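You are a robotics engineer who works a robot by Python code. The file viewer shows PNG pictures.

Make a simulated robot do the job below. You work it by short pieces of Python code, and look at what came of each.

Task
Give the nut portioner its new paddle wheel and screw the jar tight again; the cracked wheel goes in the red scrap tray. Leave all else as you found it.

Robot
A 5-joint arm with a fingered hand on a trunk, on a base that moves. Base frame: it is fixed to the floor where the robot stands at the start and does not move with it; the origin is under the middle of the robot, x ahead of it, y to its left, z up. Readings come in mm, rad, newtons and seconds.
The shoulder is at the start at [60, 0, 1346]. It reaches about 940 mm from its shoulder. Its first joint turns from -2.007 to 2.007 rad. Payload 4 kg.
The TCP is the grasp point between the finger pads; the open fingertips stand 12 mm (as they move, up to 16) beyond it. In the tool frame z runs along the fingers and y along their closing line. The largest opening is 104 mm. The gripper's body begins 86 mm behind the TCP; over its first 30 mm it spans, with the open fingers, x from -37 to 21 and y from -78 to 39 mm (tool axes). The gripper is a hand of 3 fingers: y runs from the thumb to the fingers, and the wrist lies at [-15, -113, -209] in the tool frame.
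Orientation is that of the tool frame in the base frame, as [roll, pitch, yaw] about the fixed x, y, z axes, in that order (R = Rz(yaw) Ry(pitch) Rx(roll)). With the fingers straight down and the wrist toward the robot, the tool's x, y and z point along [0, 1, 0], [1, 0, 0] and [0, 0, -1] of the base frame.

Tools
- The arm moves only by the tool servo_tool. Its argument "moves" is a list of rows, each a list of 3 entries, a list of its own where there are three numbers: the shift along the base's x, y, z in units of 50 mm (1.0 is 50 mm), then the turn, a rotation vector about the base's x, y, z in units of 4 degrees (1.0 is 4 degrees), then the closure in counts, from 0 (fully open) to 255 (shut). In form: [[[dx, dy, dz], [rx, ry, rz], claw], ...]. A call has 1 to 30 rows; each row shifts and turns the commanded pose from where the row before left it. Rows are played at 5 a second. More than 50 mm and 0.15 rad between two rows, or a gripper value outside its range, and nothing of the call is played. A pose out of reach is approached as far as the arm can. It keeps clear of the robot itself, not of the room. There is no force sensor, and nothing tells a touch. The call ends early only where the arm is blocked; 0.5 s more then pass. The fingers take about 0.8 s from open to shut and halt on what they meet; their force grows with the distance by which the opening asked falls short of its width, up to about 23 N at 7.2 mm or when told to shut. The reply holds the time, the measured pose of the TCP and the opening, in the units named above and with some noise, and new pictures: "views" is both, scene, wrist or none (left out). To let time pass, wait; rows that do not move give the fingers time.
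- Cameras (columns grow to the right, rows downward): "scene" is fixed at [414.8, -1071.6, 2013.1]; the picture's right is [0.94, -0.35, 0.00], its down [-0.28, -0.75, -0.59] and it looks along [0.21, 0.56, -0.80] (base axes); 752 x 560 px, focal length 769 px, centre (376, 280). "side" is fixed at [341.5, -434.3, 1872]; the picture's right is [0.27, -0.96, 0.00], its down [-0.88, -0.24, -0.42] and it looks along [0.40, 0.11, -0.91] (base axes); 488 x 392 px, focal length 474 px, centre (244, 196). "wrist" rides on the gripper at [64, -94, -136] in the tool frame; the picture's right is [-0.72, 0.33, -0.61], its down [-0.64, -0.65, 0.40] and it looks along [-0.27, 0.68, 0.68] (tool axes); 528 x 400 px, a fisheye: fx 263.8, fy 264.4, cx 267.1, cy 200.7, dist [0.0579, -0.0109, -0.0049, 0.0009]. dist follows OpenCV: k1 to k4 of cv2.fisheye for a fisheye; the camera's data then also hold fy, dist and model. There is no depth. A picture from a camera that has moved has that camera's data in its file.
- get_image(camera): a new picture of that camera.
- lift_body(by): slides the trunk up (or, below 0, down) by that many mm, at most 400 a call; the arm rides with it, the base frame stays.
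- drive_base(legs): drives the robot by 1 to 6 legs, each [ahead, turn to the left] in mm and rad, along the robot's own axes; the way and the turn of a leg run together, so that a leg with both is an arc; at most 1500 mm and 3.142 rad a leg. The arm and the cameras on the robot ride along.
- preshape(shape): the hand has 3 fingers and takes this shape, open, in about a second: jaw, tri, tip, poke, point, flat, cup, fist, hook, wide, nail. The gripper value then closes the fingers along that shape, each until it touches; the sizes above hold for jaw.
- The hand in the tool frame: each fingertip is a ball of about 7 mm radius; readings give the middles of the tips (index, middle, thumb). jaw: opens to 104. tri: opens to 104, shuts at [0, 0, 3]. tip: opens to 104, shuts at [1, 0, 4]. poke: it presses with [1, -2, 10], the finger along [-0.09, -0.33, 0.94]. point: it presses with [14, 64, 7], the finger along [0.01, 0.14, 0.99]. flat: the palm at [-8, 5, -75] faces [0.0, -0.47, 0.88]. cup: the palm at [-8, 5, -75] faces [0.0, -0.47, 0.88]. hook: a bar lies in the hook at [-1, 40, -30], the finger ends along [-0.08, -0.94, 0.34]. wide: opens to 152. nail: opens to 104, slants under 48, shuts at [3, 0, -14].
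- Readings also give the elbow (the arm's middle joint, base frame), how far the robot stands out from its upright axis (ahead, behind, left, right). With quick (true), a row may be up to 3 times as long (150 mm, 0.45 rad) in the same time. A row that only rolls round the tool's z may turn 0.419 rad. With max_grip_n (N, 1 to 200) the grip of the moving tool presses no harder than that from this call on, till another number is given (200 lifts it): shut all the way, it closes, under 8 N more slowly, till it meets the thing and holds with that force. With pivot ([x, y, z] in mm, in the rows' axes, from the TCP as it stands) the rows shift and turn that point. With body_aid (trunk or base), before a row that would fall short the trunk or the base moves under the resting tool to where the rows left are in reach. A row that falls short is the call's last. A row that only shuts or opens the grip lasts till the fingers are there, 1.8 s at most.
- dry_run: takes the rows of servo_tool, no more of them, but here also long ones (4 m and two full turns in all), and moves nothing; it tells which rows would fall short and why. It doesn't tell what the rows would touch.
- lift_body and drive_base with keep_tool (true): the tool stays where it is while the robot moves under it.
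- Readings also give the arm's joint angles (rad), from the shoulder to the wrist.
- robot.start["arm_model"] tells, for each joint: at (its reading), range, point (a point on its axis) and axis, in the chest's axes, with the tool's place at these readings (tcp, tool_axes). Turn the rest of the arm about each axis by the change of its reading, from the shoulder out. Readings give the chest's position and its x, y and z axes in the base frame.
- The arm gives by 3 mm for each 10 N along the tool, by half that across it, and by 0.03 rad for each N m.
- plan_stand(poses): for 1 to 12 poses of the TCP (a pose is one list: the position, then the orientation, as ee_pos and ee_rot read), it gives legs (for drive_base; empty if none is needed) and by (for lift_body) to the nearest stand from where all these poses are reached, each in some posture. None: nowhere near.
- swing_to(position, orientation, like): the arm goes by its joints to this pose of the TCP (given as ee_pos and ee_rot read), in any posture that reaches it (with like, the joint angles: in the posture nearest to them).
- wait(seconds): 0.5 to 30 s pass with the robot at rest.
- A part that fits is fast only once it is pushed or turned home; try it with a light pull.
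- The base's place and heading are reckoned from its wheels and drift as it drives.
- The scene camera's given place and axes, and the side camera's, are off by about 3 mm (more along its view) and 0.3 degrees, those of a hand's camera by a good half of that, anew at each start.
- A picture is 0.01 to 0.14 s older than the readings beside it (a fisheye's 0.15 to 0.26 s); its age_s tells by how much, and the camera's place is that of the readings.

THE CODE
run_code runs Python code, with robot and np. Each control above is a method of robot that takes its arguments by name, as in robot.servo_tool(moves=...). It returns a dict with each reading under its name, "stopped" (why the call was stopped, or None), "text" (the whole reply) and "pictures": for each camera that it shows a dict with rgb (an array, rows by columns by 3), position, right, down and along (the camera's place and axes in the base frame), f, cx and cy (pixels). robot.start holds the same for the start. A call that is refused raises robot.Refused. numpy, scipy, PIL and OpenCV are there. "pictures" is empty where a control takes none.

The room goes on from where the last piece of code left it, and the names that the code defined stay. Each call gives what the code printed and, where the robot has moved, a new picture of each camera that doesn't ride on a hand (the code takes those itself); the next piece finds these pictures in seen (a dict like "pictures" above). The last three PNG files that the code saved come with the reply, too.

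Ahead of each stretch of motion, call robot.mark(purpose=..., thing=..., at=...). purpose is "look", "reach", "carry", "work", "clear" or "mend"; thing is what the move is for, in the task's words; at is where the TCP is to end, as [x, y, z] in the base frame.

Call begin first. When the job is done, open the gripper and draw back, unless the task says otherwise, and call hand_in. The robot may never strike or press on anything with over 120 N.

Request:
begin()

```text
The code runs in /workdir/runs/start0.
time: 0.0
ee_pos: [310.3, -137.7, 884.6]
ee_rot: [2.65, -0.048, 0.987]
grip_width: 103.6
shape: jaw
fingertips: [[6.5, 58.2, 3.0], [-11.6, 59.6, 4.1], [-0.6, -58.5, 1.4]]
joint angles: [0.562, 1.684, 0.0, 2.328, 0.0, -2.011, 0.054]
elbow: [341.8, -178.0, 1271.0]
trunk travel left (down, up): [-859.0, 131.0]
robot x, y, heading: [1.0, -0.1, -0.007]
stands out: [426.0, 286.0, 326.0, 326.0]
chest position: [0.6, -0.6, 1345.5]
chest axes: [[1.0, 0.0, 0.0], [0.0, 1.0, 0.0], [0.0, 0.0, 1.0]]
at 0 s; pictures: scene, side
```

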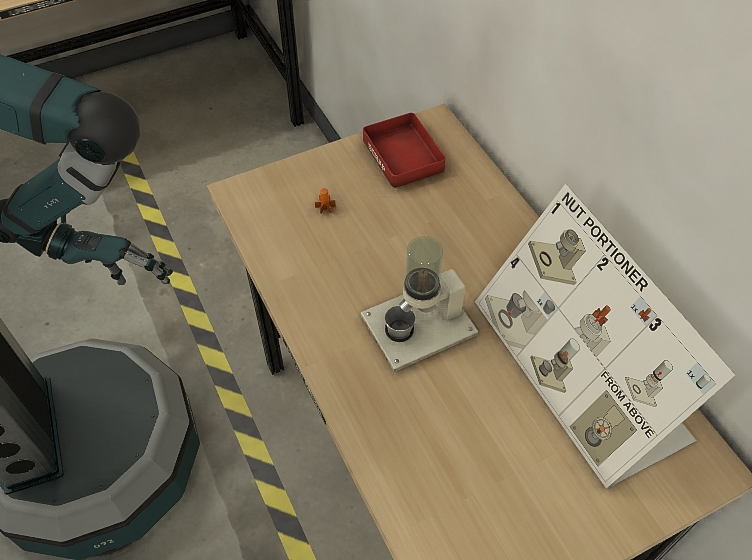

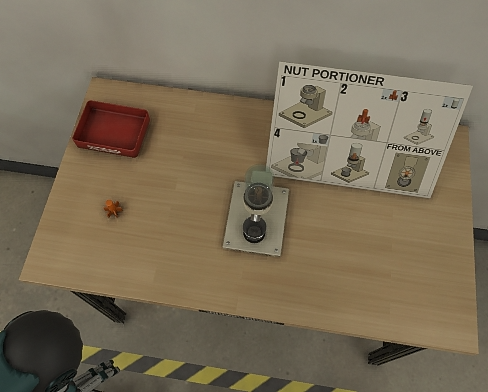

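```python
from PIL import Image
import json, os
s=robot.start
for k,v in s.items():
    if k!='pictures': print(k, v)
for c,p in s['pictures'].items():
    print(c,{k:v for k,v in p.items() if k!='rgb'})
def crop(rgb,box,scale,name):
    im=Image.fromarray(np.asarray(rgb).astype(np.uint8)).crop(box)
    im=im.resize((int(im.width*scale),int(im.height*scale)),Image.BICUBIC); im.save(name)
sc=s['pictures']['scene']; sd=s['pictures']['side']
crop(sc['rgb'],(340,215,500,385),6,'a.png')
crop(sc['rgb'],(465,170,745,500),3.5,'b.png')
crop(sd['rgb'],(260,50,480,210),5,'c.png')
```

```text
stopped None
text time: 0.0
ee_pos: [310.3, -137.7, 884.6]
ee_rot: [2.65, -0.048, 0.987]
grip_width: 103.6
shape: jaw
fingertips: [[6.5, 58.2, 3.0], [-11.6, 59.6, 4.1], [-0.6, -58.5, 1.4]]
joint angles: [0.562, 1.684, 0.0, 2.328, 0.0, -2.011, 0.054]
elbow: [341.8, -178.0, 1271.0]
trunk travel left (down, up): [-859.0, 131.0]
robot x, y, heading: [1.0, -0.1, -0.007]
stands out: [426.0, 286.0, 326.0, 326.0]
chest position: [0.6, -0.6, 1345.5]
chest axes: [[1.0, 0.0, 0.0], [0.0, 1.0, 0.0], [0.0, 0.0, 1.0]]
time 0.0
ee_pos [310.3, -137.7, 884.6]
ee_rot [2.65, -0.048, 0.987]
grip_width 103.6
shape jaw
fingertips [[6.5, 58.2, 3.0], [-11.6, 59.6, 4.1], [-0.6, -58.5, 1.4]]
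joint angles [0.562, 1.684, 0.0, 2.328, 0.0, -2.011, 0.054]
elbow [341.8, -178.0, 1271.0]
trunk travel left (down, up) [-859.0, 131.0]
robot x, y, heading [1.0, -0.1, -0.007]
stands out [426.0, 286.0, 326.0, 326.0]
chest position [0.6, -0.6, 1345.5]
chest axes [[1.0, 0.0, 0.0], [0.0, 1.0, 0.0], [0.0, 0.0, 1.0]]
arm_model {'at': [0.56252, 1.68512, 0.0, 2.32792, 0.0, -2.0101, 0.05411], 'range': [[-1.95477, 1.95477], [-0.31416, 2.70526], [0.0, 0.0], [0.03491, 2.56563], [0.0, 0.0], [-2.00713, 2.00713], [-3.00197, 3.00197]], 'point': [[60.0, 0.0, -99.9], [60.0, 0.0, 0.1], [145.5, -54.0, -11.5], [341.6, -177.6, -75.8], [288.5, -144.1, -177.4], [132.4, -45.7, -332.7], [186.1, -79.6, -362.0]], 'axis': [[0.0, 0.0, -1.0], [0.5334, 0.8459, 0.0], [0.0, 0.0, 0.0], [0.5334, 0.8459, 0.0], [0.0, 0.0, 0.0], [0.5334, 0.8459, 0.0], [0.7681, -0.4843, -0.4188]], 'slides': [False, False, False, False, False, False, False], 'tcp': [310.0, -137.6, -462.5], 'tool_axes': [[0.5518, 0.8325, 0.0492], [0.7217, -0.5062, 0.4721], [0.4179, -0.225, -0.8802]]}
scene {'position': array([  414.8, -1071.6,  2013.1]), 'right': array([ 0.9371, -0.349 ,  0.    ]), 'down': array([-0.2806, -0.7536, -0.5944]), 'along': array([ 0.2074,  0.557 , -0.8042]), 'f': 769.3, 'cx': 376.0, 'cy': 280.0, 'age_s': 0.12}
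wrist {'position': array([220. ,  -6.8, 963. ]), 'right': array([-0.4163, -0.6259,  0.6595]), 'down': array([-0.6571, -0.2942, -0.694 ]), 'along': array([ 0.6283, -0.7223, -0.2889]), 'f': 263.8, 'cx': 267.1, 'cy': 200.7, 'fy': 264.4, 'dist': array([ 0.0579, -0.0109, -0.0049,  0.0009]), 'model': 'fisheye', 'age_s': 0.221}
side {'position': array([ 341.5, -434.3, 1872. ]), 'right': array([ 0.2674, -0.9636,  0.    ]), 'down': array([-0.8757, -0.243 , -0.4173]), 'along': array([ 0.4021,  0.1116, -0.9088]), 'f': 474.2, 'cx': 244.0, 'cy': 196.0, 'age_s': 0.138}
at 0 s; pictures: a.png, b.png, c.png
```

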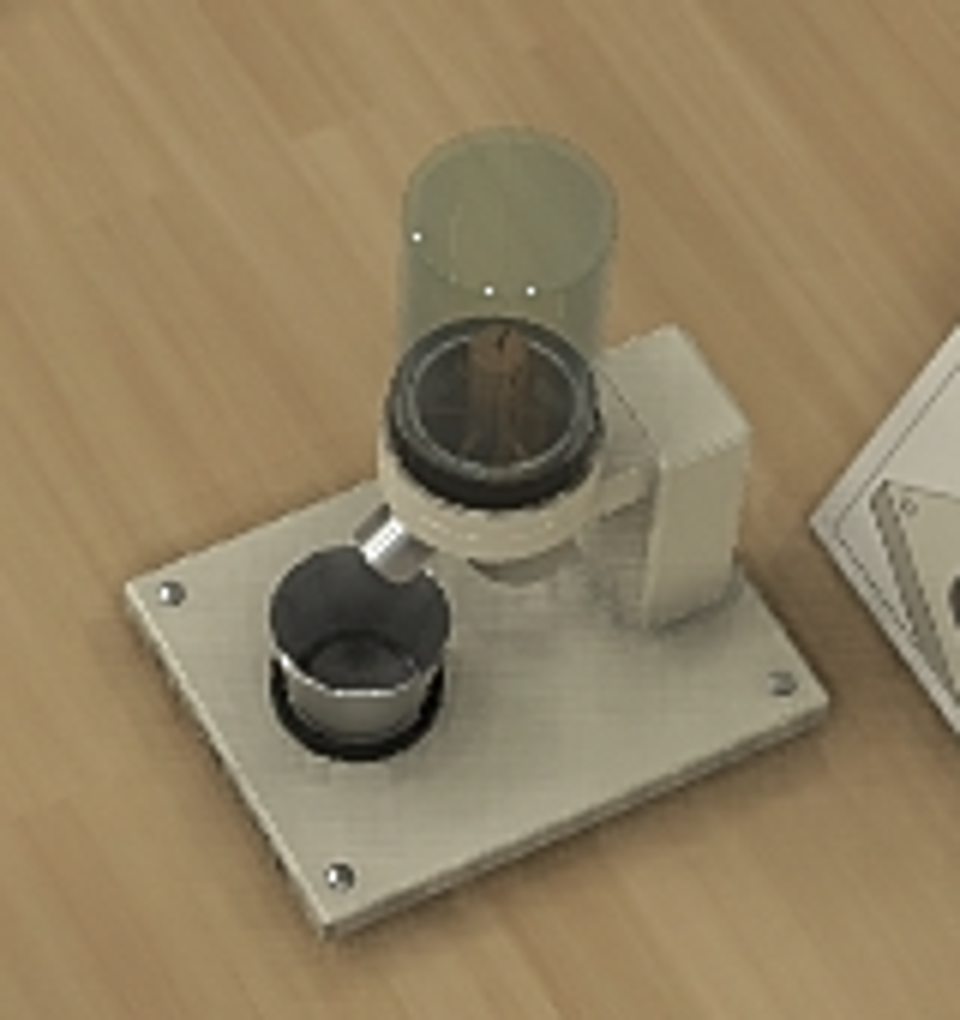

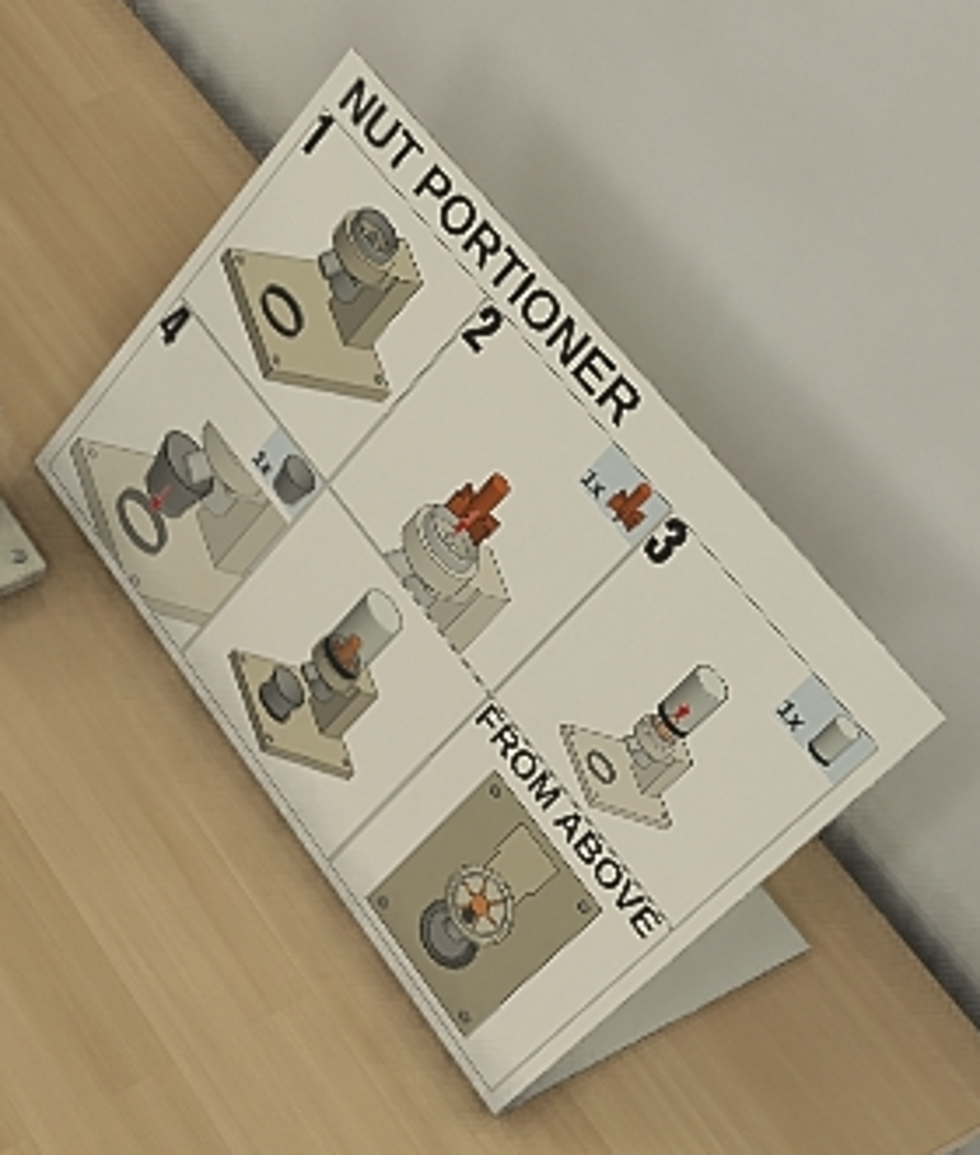

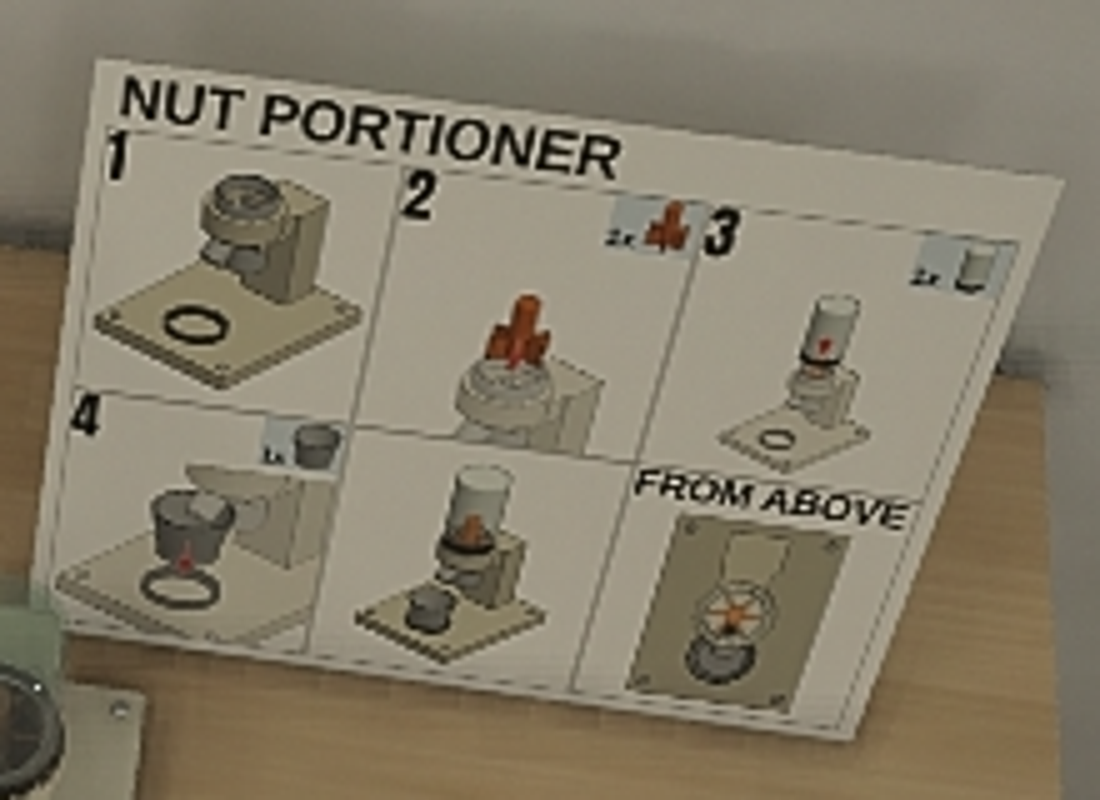

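```python
def avg(cam,n=8):
    ims=[]
    for i in range(n):
        r=robot.get_image(camera=cam); p=r['pictures'][cam]; ims.append(p['rgb'].astype(float))
    p=dict(p); p['rgb']=np.mean(ims,0)
    return p
SC=avg('scene',12); SD=avg('side',12); W0=avg('wrist',4)
SC0,SD0=SC,SD
print(robot.get_image(camera='side')['text'])
def crop(rgb,box,scale,name=None,gain=1.0,grid=None):
    from PIL import ImageDraw
    a=np.clip(np.asarray(rgb)*gain,0,255).astype(np.uint8)
    im=Image.fromarray(a).crop(box)
    im=im.resize((int(im.width*scale),int(im.height*scale)),Image.LANCZOS)
    if grid:
        d=ImageDraw.Draw(im)
        for x in range((box[0]//grid+1)*grid,box[2],grid):
            X=(x-box[0]+.5)*scale; d.line([(X,0),(X,8)],fill=(0,255,255)); d.text((X+2,8),str(x),fill=(0,255,255))
        for y in range((box[1]//grid+1)*grid,box[3],grid):
            Y=(y-box[1]+.5)*scale; d.line([(0,Y),(8,Y)],fill=(0,255,255)); d.text((10,Y-5),str(y),fill=(0,255,255))
    if name: im.save(name)
    return im
def side_by(ims,name):
    W=sum(i.width for i in ims); H=max(i.height for i in ims)
    o=Image.new('RGB',(W,H)); x=0
    for i in ims: o.paste(i,(x,0)); x+=i.width
    o.save(name)
side_by([crop(SC['rgb'],(305,180,345,220),16,gain=1.2,grid=5),crop(SD['rgb'],(93,189,133,229),16,gain=1.4,grid=5)],'a.png')
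crop(SD['rgb'],(215,160,300,265),10,'b.png',gain=1.4,grid=5)
crop(W0['rgb'],(0,0,528,400),2,'c.png')
```

```text
taken
at 0 s; pictures: a.png, b.png, c.png
```

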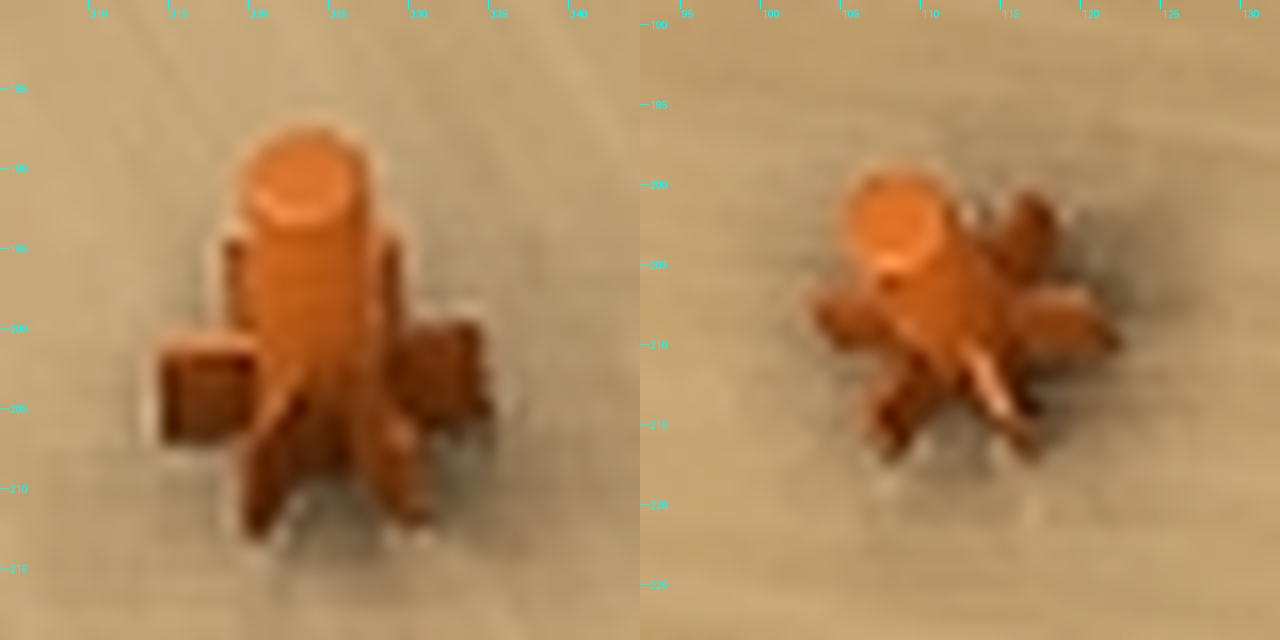

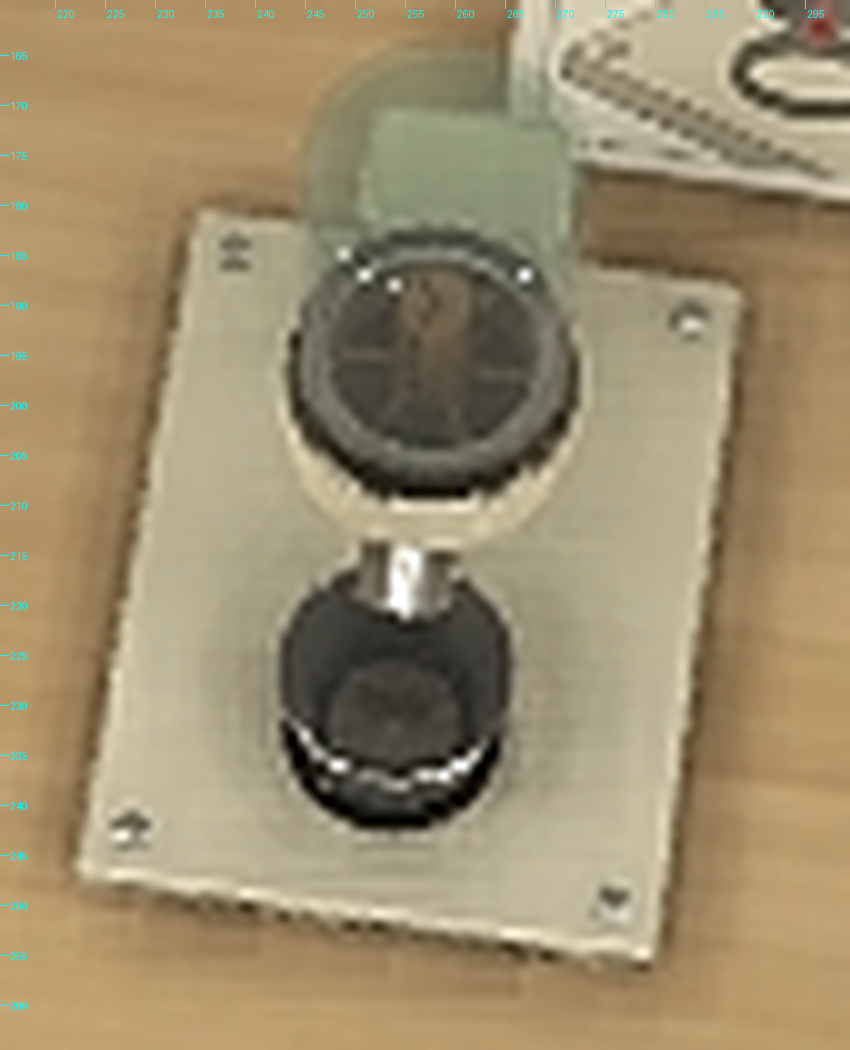

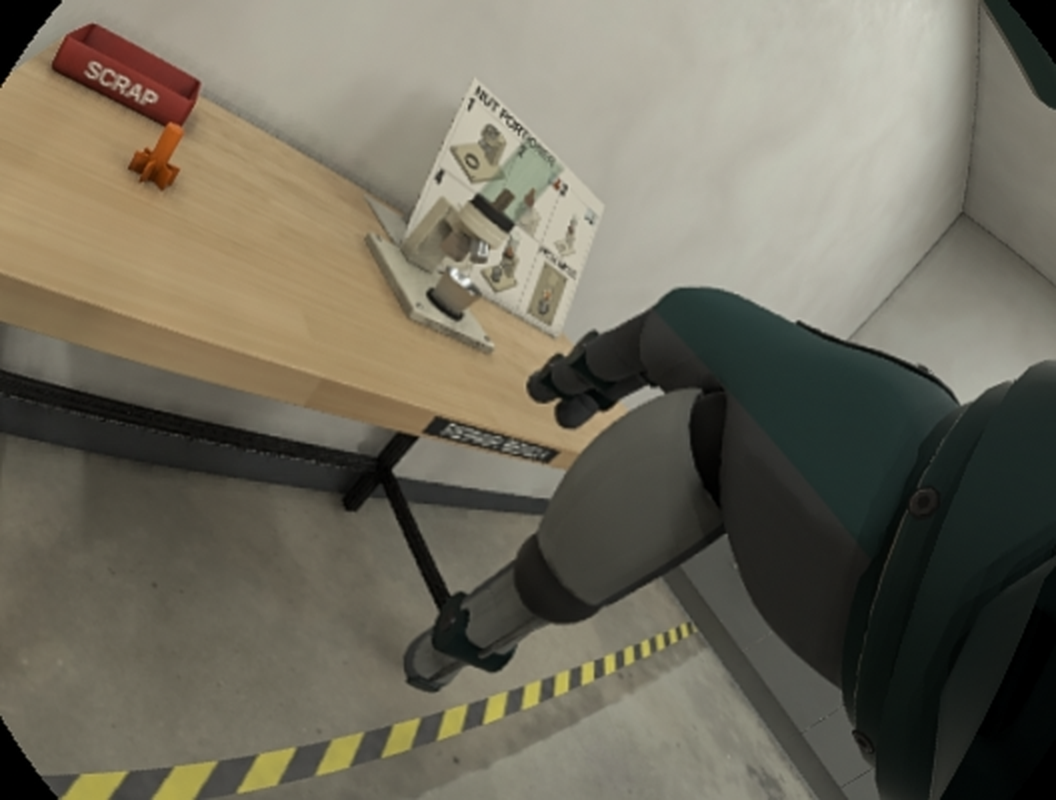

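```python
import cv2
from scipy.spatial.transform import Rotation as Rot
from scipy.optimize import least_squares
def camR(p):
    R=np.array([p['right'],p['down'],p['along']],float)
    u,_,vt=np.linalg.svd(R); return u@vt
def ray(p,uv):
    R=camR(p)
    if p.get('model')=='fisheye':
        K=np.array([[p['f'],0,p['cx']],[0,p['fy'],p['cy']],[0,0,1]])
        x=(uv[0]-p['cx'])/p['f']; y=(uv[1]-p['cy'])/p['fy']; td=np.hypot(x,y); th=td; k=p['dist']
        for i in range(20): th=td/(1+k[0]*th**2+k[1]*th**4+k[2]*th**6+k[3]*th**8)
        d=np.array([np.sin(th)*x/max(td,1e-9),np.sin(th)*y/max(td,1e-9),np.cos(th)])
    else:
        d=np.array([(uv[0]-p['cx'])/p['f'],(uv[1]-p['cy'])/p['f'],1.])
    d=R.T@d; return np.array(p['position'],float),d/np.linalg.norm(d)
def proj(p,X):
    X=np.asarray(X,float); c=(X-np.array(p['position']))@camR(p).T
    if p.get('model')=='fisheye':
        r=np.hypot(c[...,0],c[...,1]); th=np.arctan2(r,c[...,2]); k=p['dist']
        td=th*(1+k[0]*th**2+k[1]*th**4+k[2]*th**6+k[3]*th**8)
        return np.stack([p['cx']+p['f']*td*c[...,0]/r,p['cy']+p['fy']*td*c[...,1]/r],-1)
    return np.stack([p['cx']+p['f']*c[...,0]/c[...,2],p['cy']+p['f']*c[...,1]/c[...,2]],-1)
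def tri(*obs):
    A=np.zeros((3,3)); b=np.zeros(3); rs=[ray(p,uv) for p,uv in obs]
    for o,d in rs:
        M=np.eye(3)-np.outer(d,d); A+=M; b+=M@o
    X=np.linalg.solve(A,b)
    return X.round(1),[round(float(np.linalg.norm(np.cross(X-o,d))),1) for o,d in rs]
def onz(p,uv,z):
    o,d=ray(p,uv); return (o+d*(z-o[2])/d[2]).round(1)
def un(box,scale,xy): return (box[0]+xy[0]/scale-.5,box[1]+xy[1]/scale-.5)
bs=(340,215,500,385); bd=(215,160,300,265)
for n,a,b in [('screw NL',(171,594),(130,829)),('screw NR',(340,877),(613,902)),('screw FR',(783,684),(690,319)),('cornerNL',(127,586),(78,875)),('cornerNR',(326,925),(655,956)),('cornerFR',(829,700),(742,290)),('wheel top',(497,345),(438,290)),('cup rim',(360,618),(397,677)),('jar top',(510,207),(443,180)),('ring top',(496,398),(432,352)),('post FR',(749,427),(573,122)),('post FL',(673,325),(373,108))]:
    print(n,tri((SC,un(bs,6,a)),(SD,un(bd,10,b))))
print('new wheel top',tri((SC,(323.5,190.5)),(SD,(108.3,202.2))), tri((SC,(323.5,190.5)),(SD,(108.3,202.2)),(W0,(87.5,64))))
print('table NL',tri((SC,(208,185.5)),(SD,(19.5,279.5))))
print('table FL',tri((SC,(445,104)),(SD,(92,77))))
print('board TL',tri((SC,(565.5,184)),(SD,(279.2,61.7))))
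print('board BR',tri((SC,(606.5,487.5)),(SD,(430.5,197.7))))
print('board TR',tri((SC,(734.5,374.7)),(SD,(472.5,85.5))))
side_by([crop(SC['rgb'],(355,105,455,195),6,gain=1.2,grid=10),crop(SD['rgb'],(65,90,165,180),6,gain=1.4,grid=10)],'a.png')
crop(SC['rgb'],(390,228,475,330),10,'b.png',gain=1.3,grid=5)
crop(W0['rgb'],(175,60,295,185),8,'c.png',gain=1.3,grid=10)
```

```text
screw NL (array([ 688.1, -297.1,  796. ]), [1.4, 1.4])
screw NR (array([ 700.8, -412.7,  796.4]), [1.6, 1.6])
screw FR (array([ 856.8, -394.3,  792.8]), [0.9, 0.9])
cornerNL (array([ 675.7, -287.8,  792.9]), [0.4, 0.4])
cornerNR (array([ 691.4, -425.4,  793.8]), [1.6, 1.6])
cornerFR (array([ 867.7, -405.1,  793.5]), [1.0, 1.0])
wheel top (array([ 772.1, -346.6,  950.9]), [2.1, 2.1])
cup rim (array([ 729.1, -351.4,  835.8]), [0.0, 0.0])
jar top (array([ 770.6, -346.5, 1011.9]), [0.6, 0.6])
ring top (array([ 772.2, -346.1,  922.6]), [0.5, 0.5])
post FR (array([ 851.7, -360. ,  889.4]), [1.9, 1.9])
post FL (array([ 847.1, -313. ,  883.3]), [0.8, 0.8])
new wheel top (array([698.1,   2.3, 832.7]), [0.5, 0.5]) (array([698.2,   1.3, 830. ]), [2.3, 2.3, 4.5])
table NL (array([476.5, 146.6, 785.6]), [0.8, 0.8])
table FL (array([1074.7,  224. ,  772.8]), [0.3, 0.3])
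board TL (array([1044.3, -320.1, 1042.4]), [0.1, 0.1])
board BR (array([ 940.9, -754.3,  786.6]), [1.5, 1.5])
board TR (array([1091.2, -737.1, 1042.1]), [1.5, 1.5])
at 0 s; pictures: a.png, b.png, c.png
```

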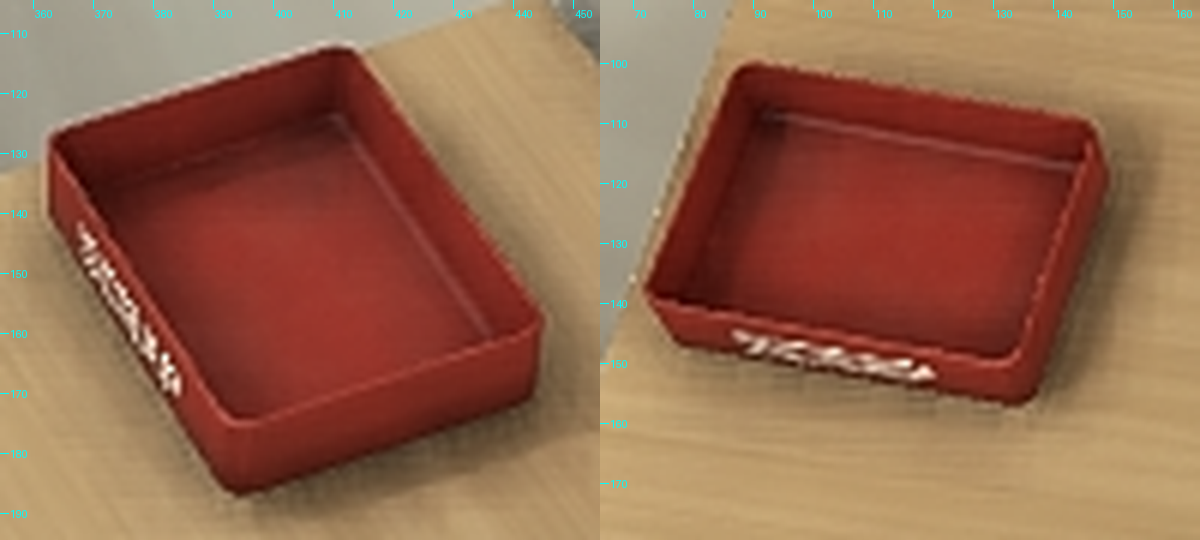

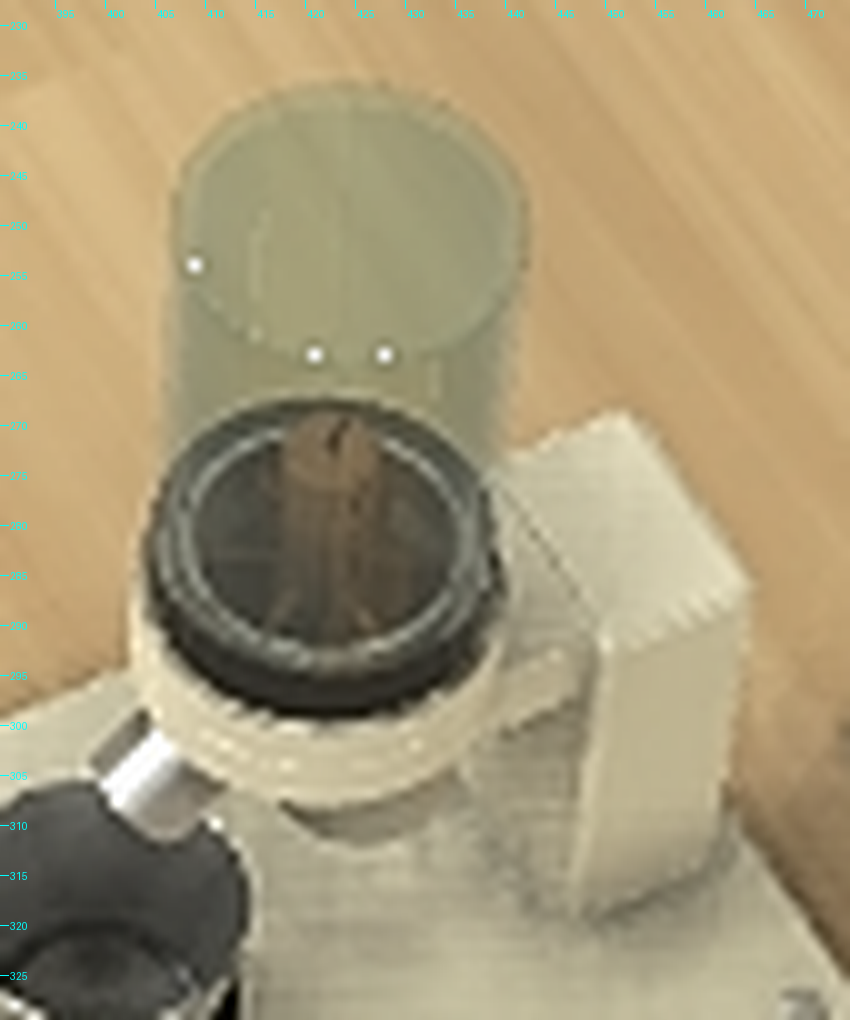

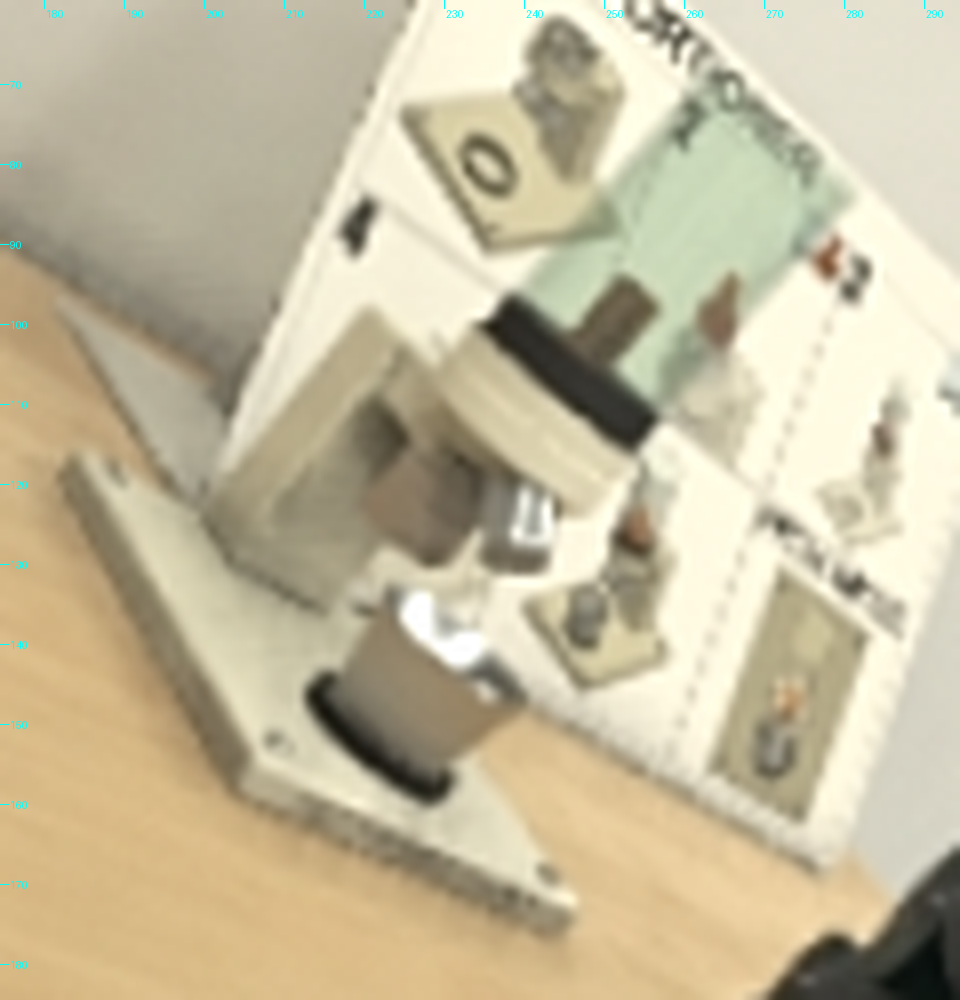

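```python
from PIL import ImageDraw
AM=s['arm_model']
def Rof(r): return Rot.from_euler('xyz',r['ee_rot']).as_matrix()
def overlay(p,box,scale,curves=[],pts=[],name=None,gain=1.2,grid=None):
    im=crop(p['rgb'],box,scale,gain=gain,grid=grid); d=ImageDraw.Draw(im)
    f=lambda uv:((uv[0]-box[0]+.5)*scale,(uv[1]-box[1]+.5)*scale)
    for c,col in curves:
        d.line([f(u) for u in proj(p,c)],fill=col)
    for X,col in pts:
        x,y=f(proj(p,X)); d.ellipse([x-3,y-3,x+3,y+3],outline=col)
    if name: im.save(name)
    return im
def circ(c,r,n=60,R=np.eye(3)):
    t=np.linspace(0,2*np.pi,n+1); return np.array(c)+np.stack([r*np.cos(t),r*np.sin(t),0*t],1)@R.T
R0=Rof(s); P0=np.array(s['ee_pos'])
T=lambda v:P0+np.array(v,float)@R0.T
cur=[(T([[0,y,-140],[0,y,20]]),(255,255,0)) for y in (-60,0,60)]+[(T([[0,-80,z],[0,80,z]]),(255,255,0)) for z in (-100,-50,0)]
overlay(SC,(40,205,190,305),8,cur,[(T(t),(255,0,0)) for t in s['fingertips']],'a.png',gain=1.7)
overlay(SD,(55,345,135,392),12,cur,[(T(t),(255,0,0)) for t in s['fingertips']],'b.png',gain=1.9)
overlay(W0,(180,130,440,370),4,[],[(T(t),(255,0,0)) for t in s['fingertips']],'c.png',gain=1.9)
for n,a,b in [('trayNL',(50,135),(48,297)),('trayNR',(235,425),(418,367)),('trayFR',(543,325),(495,120)),('trayFL',(343,45),(138,62))]:
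    print(n,tri((SC,un((355,105),6,a)),(SD,un((65,90),6,b))))
```

```text
trayNL (array([842.4, 162.2, 825.6]), [0.4, 0.4])
trayNR (array([852.3,  -3.3, 826.5]), [0.7, 0.7])
trayFR (array([979.3,  10.1, 822.1]), [1.5, 1.5])
trayFL (array([967.4, 176. , 821. ]), [0.7, 0.7])
at 0 s; pictures: a.png, b.png, c.png
```

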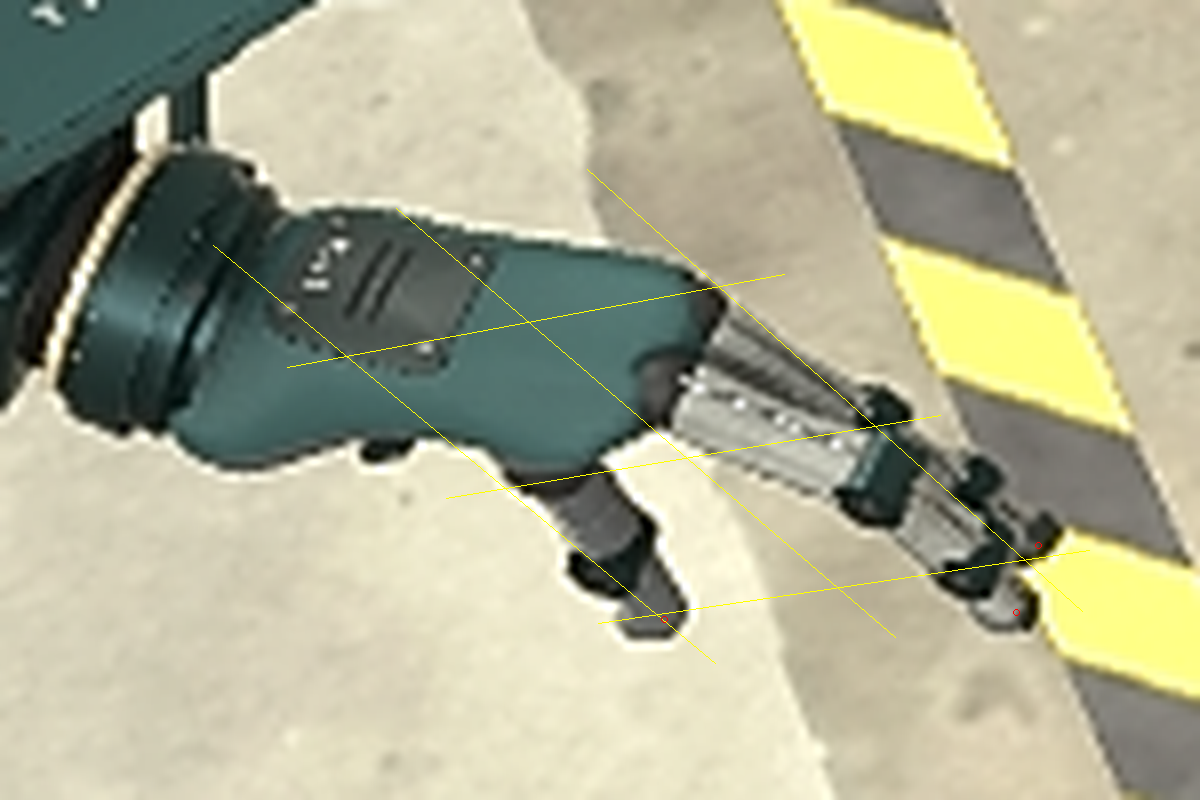

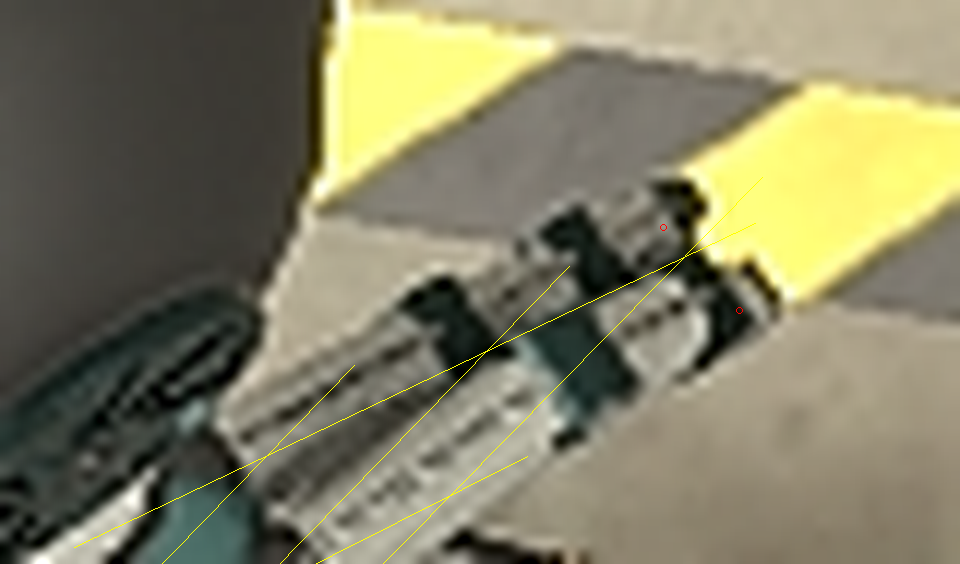

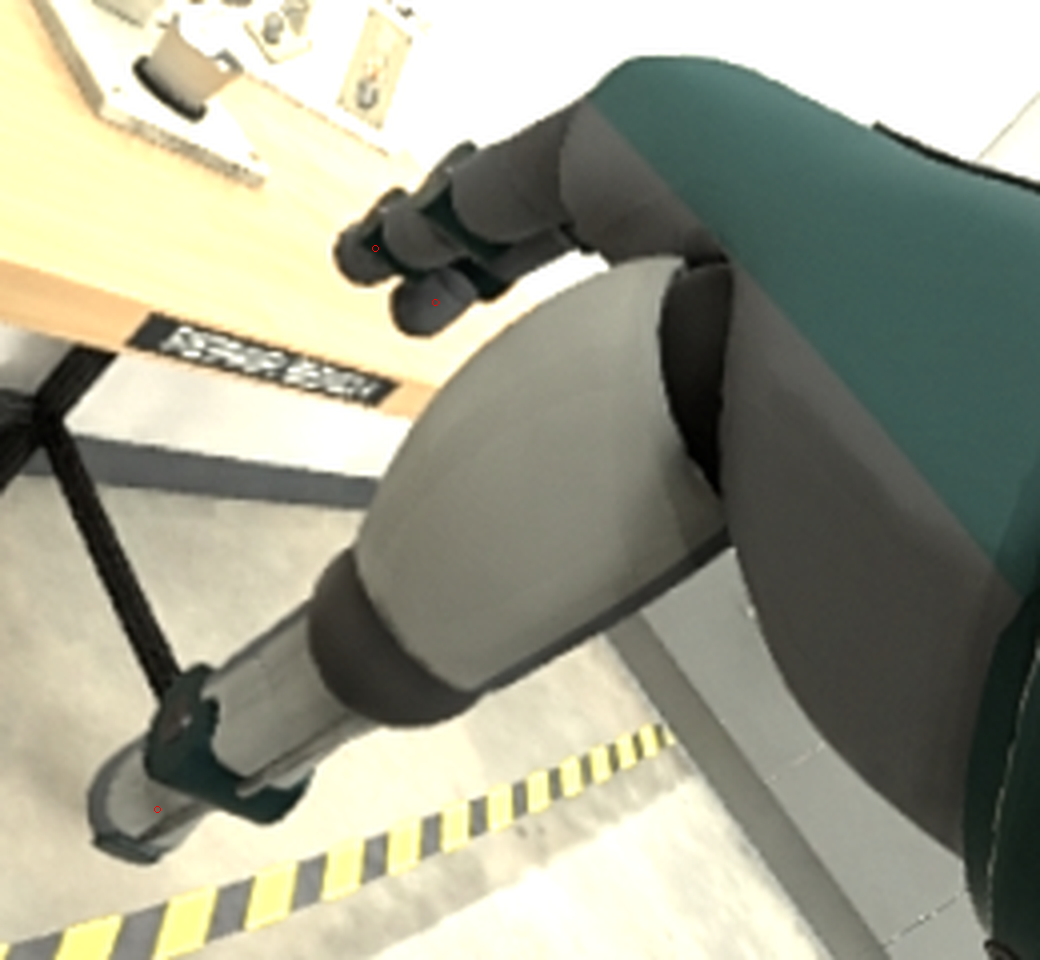

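```python
def wheel_curves(c,z0,yaw,rp=21,hp=18,rs=8,H=52,R=np.eye(3)):
    c=np.array([c[0],c[1],z0]); cs=[(c+circ([0,0,H],rs)@R.T,(0,255,255))]
    for k in range(6):
        a=yaw+k*np.pi/3; u=np.array([np.cos(a),np.sin(a),0]); z=np.array([0,0,1.])
        cs.append((c+np.array([rs*u+hp*z,rp*u+hp*z,rp*u,rs*u])@R.T,(0,255,0)))
    return cs
for p,a,b in [(SC,(314.7,201.5),(334.3,199.7)),(SD,(103.3,207.3),(120.5,207.5))]:
    A=onz(p,a,799);B=onz(p,b,799); print('new',A,B,np.linalg.norm(A-B),np.degrees(np.arctan2(*(A-B)[1::-1])),(A+B)/2)
for p,a,b in [(SC,(409,283),(431,282.5)),(SD,(248,194.7),(267,197.2))]:
    A=onz(p,a,917);B=onz(p,b,917); print('old',A,B,np.linalg.norm(A-B),np.degrees(np.arctan2(*(A-B)[1::-1])),(A+B)/2)
cs=wheel_curves((698.1,2.3),781,np.radians(77))
side_by([overlay(SC,(305,180,345,220),16,cs),overlay(SD,(93,189,133,229),16,cs,gain=1.4)],'a.png')
J=np.array([771.3,-346.3])
cs=[(circ([*J,1012],29),(255,0,0)),(circ([*J,922],31),(255,255,0)),(circ([*J,908],31),(255,255,0))]+wheel_curves(J,899,np.radians(74))
side_by([overlay(SC,(395,228,450,315),10,cs),overlay(SD,(235,158,280,222),14,cs,gain=1.4)],'b.png')
overlay(W0,(215,60,295,135),12,cs,name='c.png')
```

```text
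new [678.3   8.9 799. ] [ 7.19e+02 -7.00e-01  7.99e+02] 41.81686262741388 166.72809803700585 [698.65   4.1  799.  ]
new [694.1  23.2 799. ] [704.9 -17.8 799. ] 42.398584882045284 104.75731932588535 [699.5   2.7 799. ]
old [ 749.9 -338.9  917. ] [ 786.7 -351.5  917. ] 38.897300677553524 161.09924209431298 [ 768.3 -345.2  917. ]
old [ 769.5 -324.7  917. ] [ 774.8 -366.9  917. ] 42.531517725094155 97.15843470586638 [ 772.15 -345.8   917.  ]
at 0 s; pictures: a.png, b.png, c.png
```

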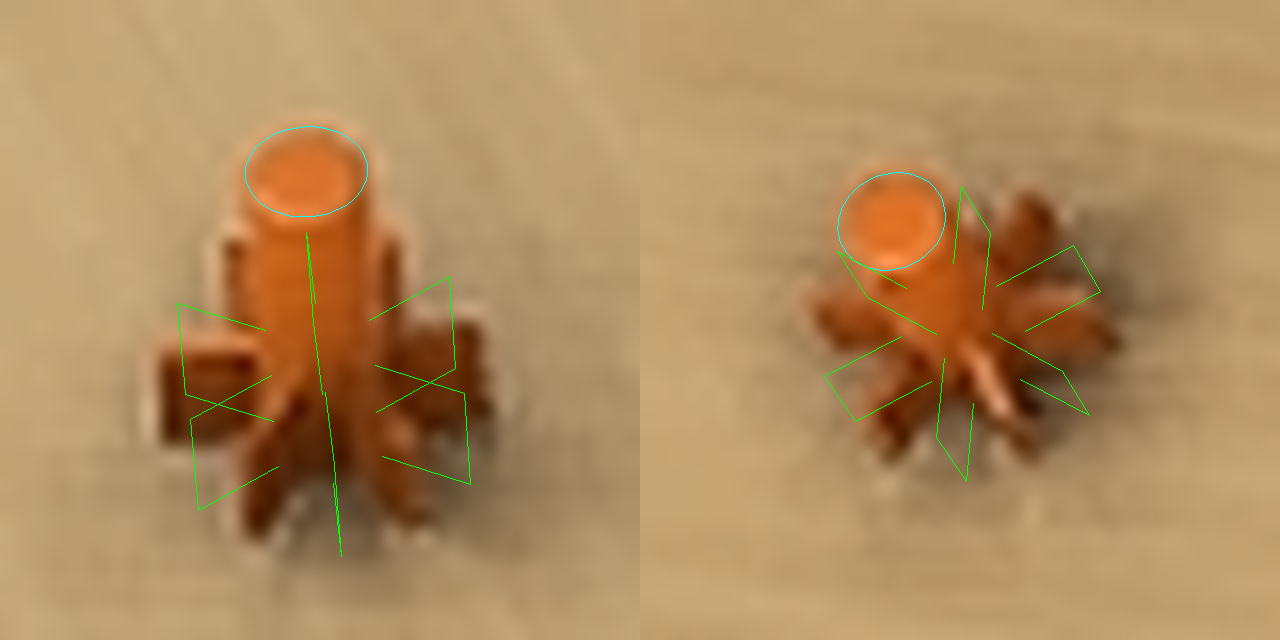

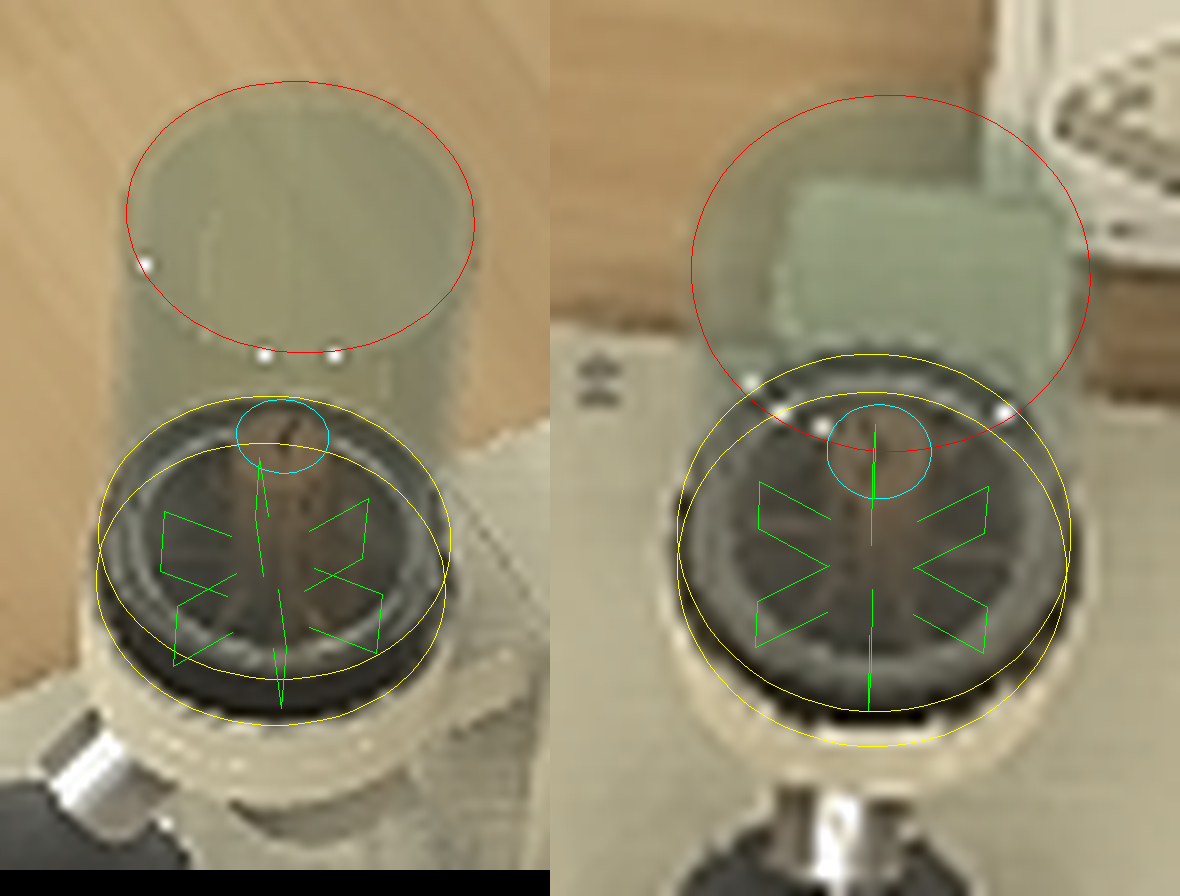

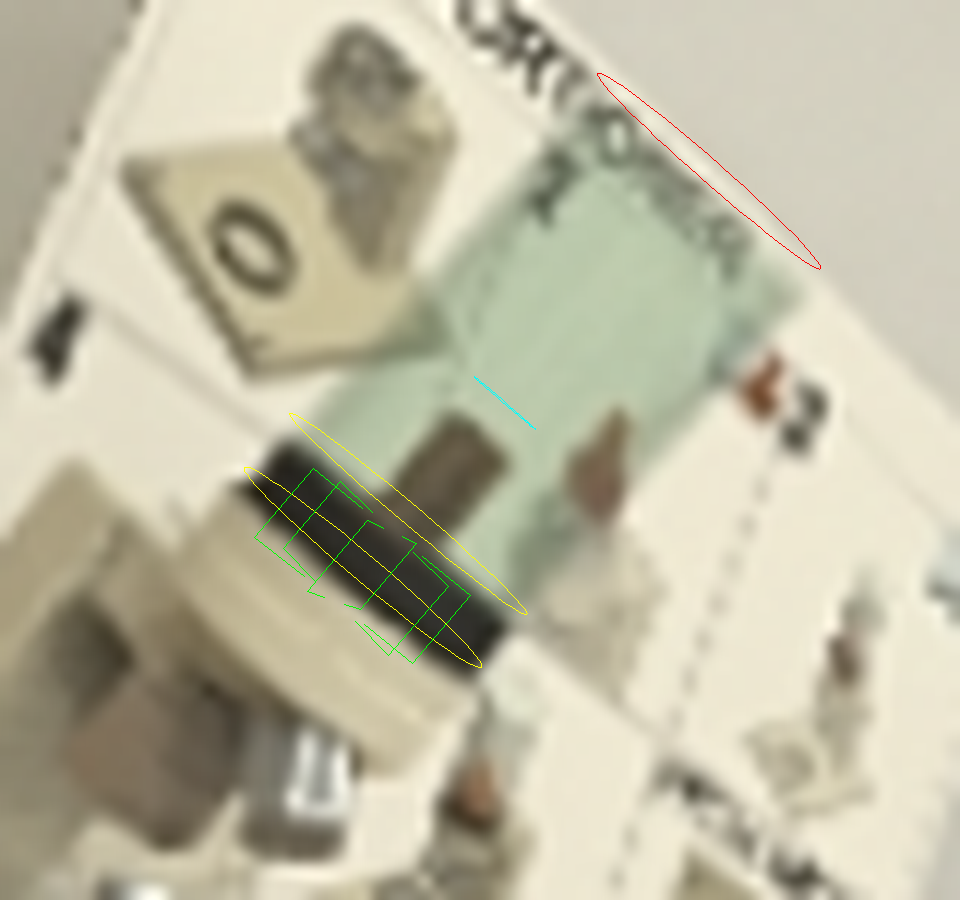

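```python
print('front-left leg foot',onz(SC,(275,372),0),'right leg',onz(SD,(375,360),0),onz(SD,(118,320),0))
a_tool=np.array(AM['tool_axes'])@np.array(AM['axis'][6]); a_tool/=np.linalg.norm(a_tool)
W_tool=np.array(AM['tool_axes'])@(np.array(AM['point'][5])-np.array(AM['tcp']))
print(a_tool,W_tool)
LOG=[]
def keep(r):
    global last
    last=r; LOG.append({k:v for k,v in r.items() if k not in('pictures',)}); return r
robot.mark(purpose='reach',thing='jar of the nut portioner',at=[771,-346,1080])
r=keep(robot.drive_base(legs=[[220,-1.0]]))
print(r['text'])
```

```text
front-left leg foot [531.7 107.6   0. ] right leg [ 649.2 -858.5    0. ] [529.2 124.9   0. ]
[5.28734396e-05 6.01814100e-01 7.98636204e-01] [ -15.10677 -113.41512 -209.1465 ]
time: 3.1
ee_pos: [245.1, -435.4, 883.5]
ee_rot: [2.649, -0.05, 0.005]
grip_width: 103.6
shape: jaw
fingertips: [[6.5, 58.2, 3.0], [-11.6, 59.6, 4.1], [-0.6, -58.5, 1.4]]
joint angles: [0.564, 1.686, 0.0, 2.328, 0.0, -2.011, 0.054]
elbow: [227.6, -484.9, 1269.6]
trunk travel left (down, up): [-859.0, 131.0]
robot x, y, heading: [189.6, -103.4, -0.986]
stands out: [425.0, 286.0, 326.0, 326.0]
chest position: [186.6, -101.8, 1345.6]
chest axes: [[0.5554, -0.8316, 0.0004], [0.8316, 0.5554, -0.0001], [-0.0002, 0.0004, 1.0]]
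at 3 s; pictures: scene, side
```

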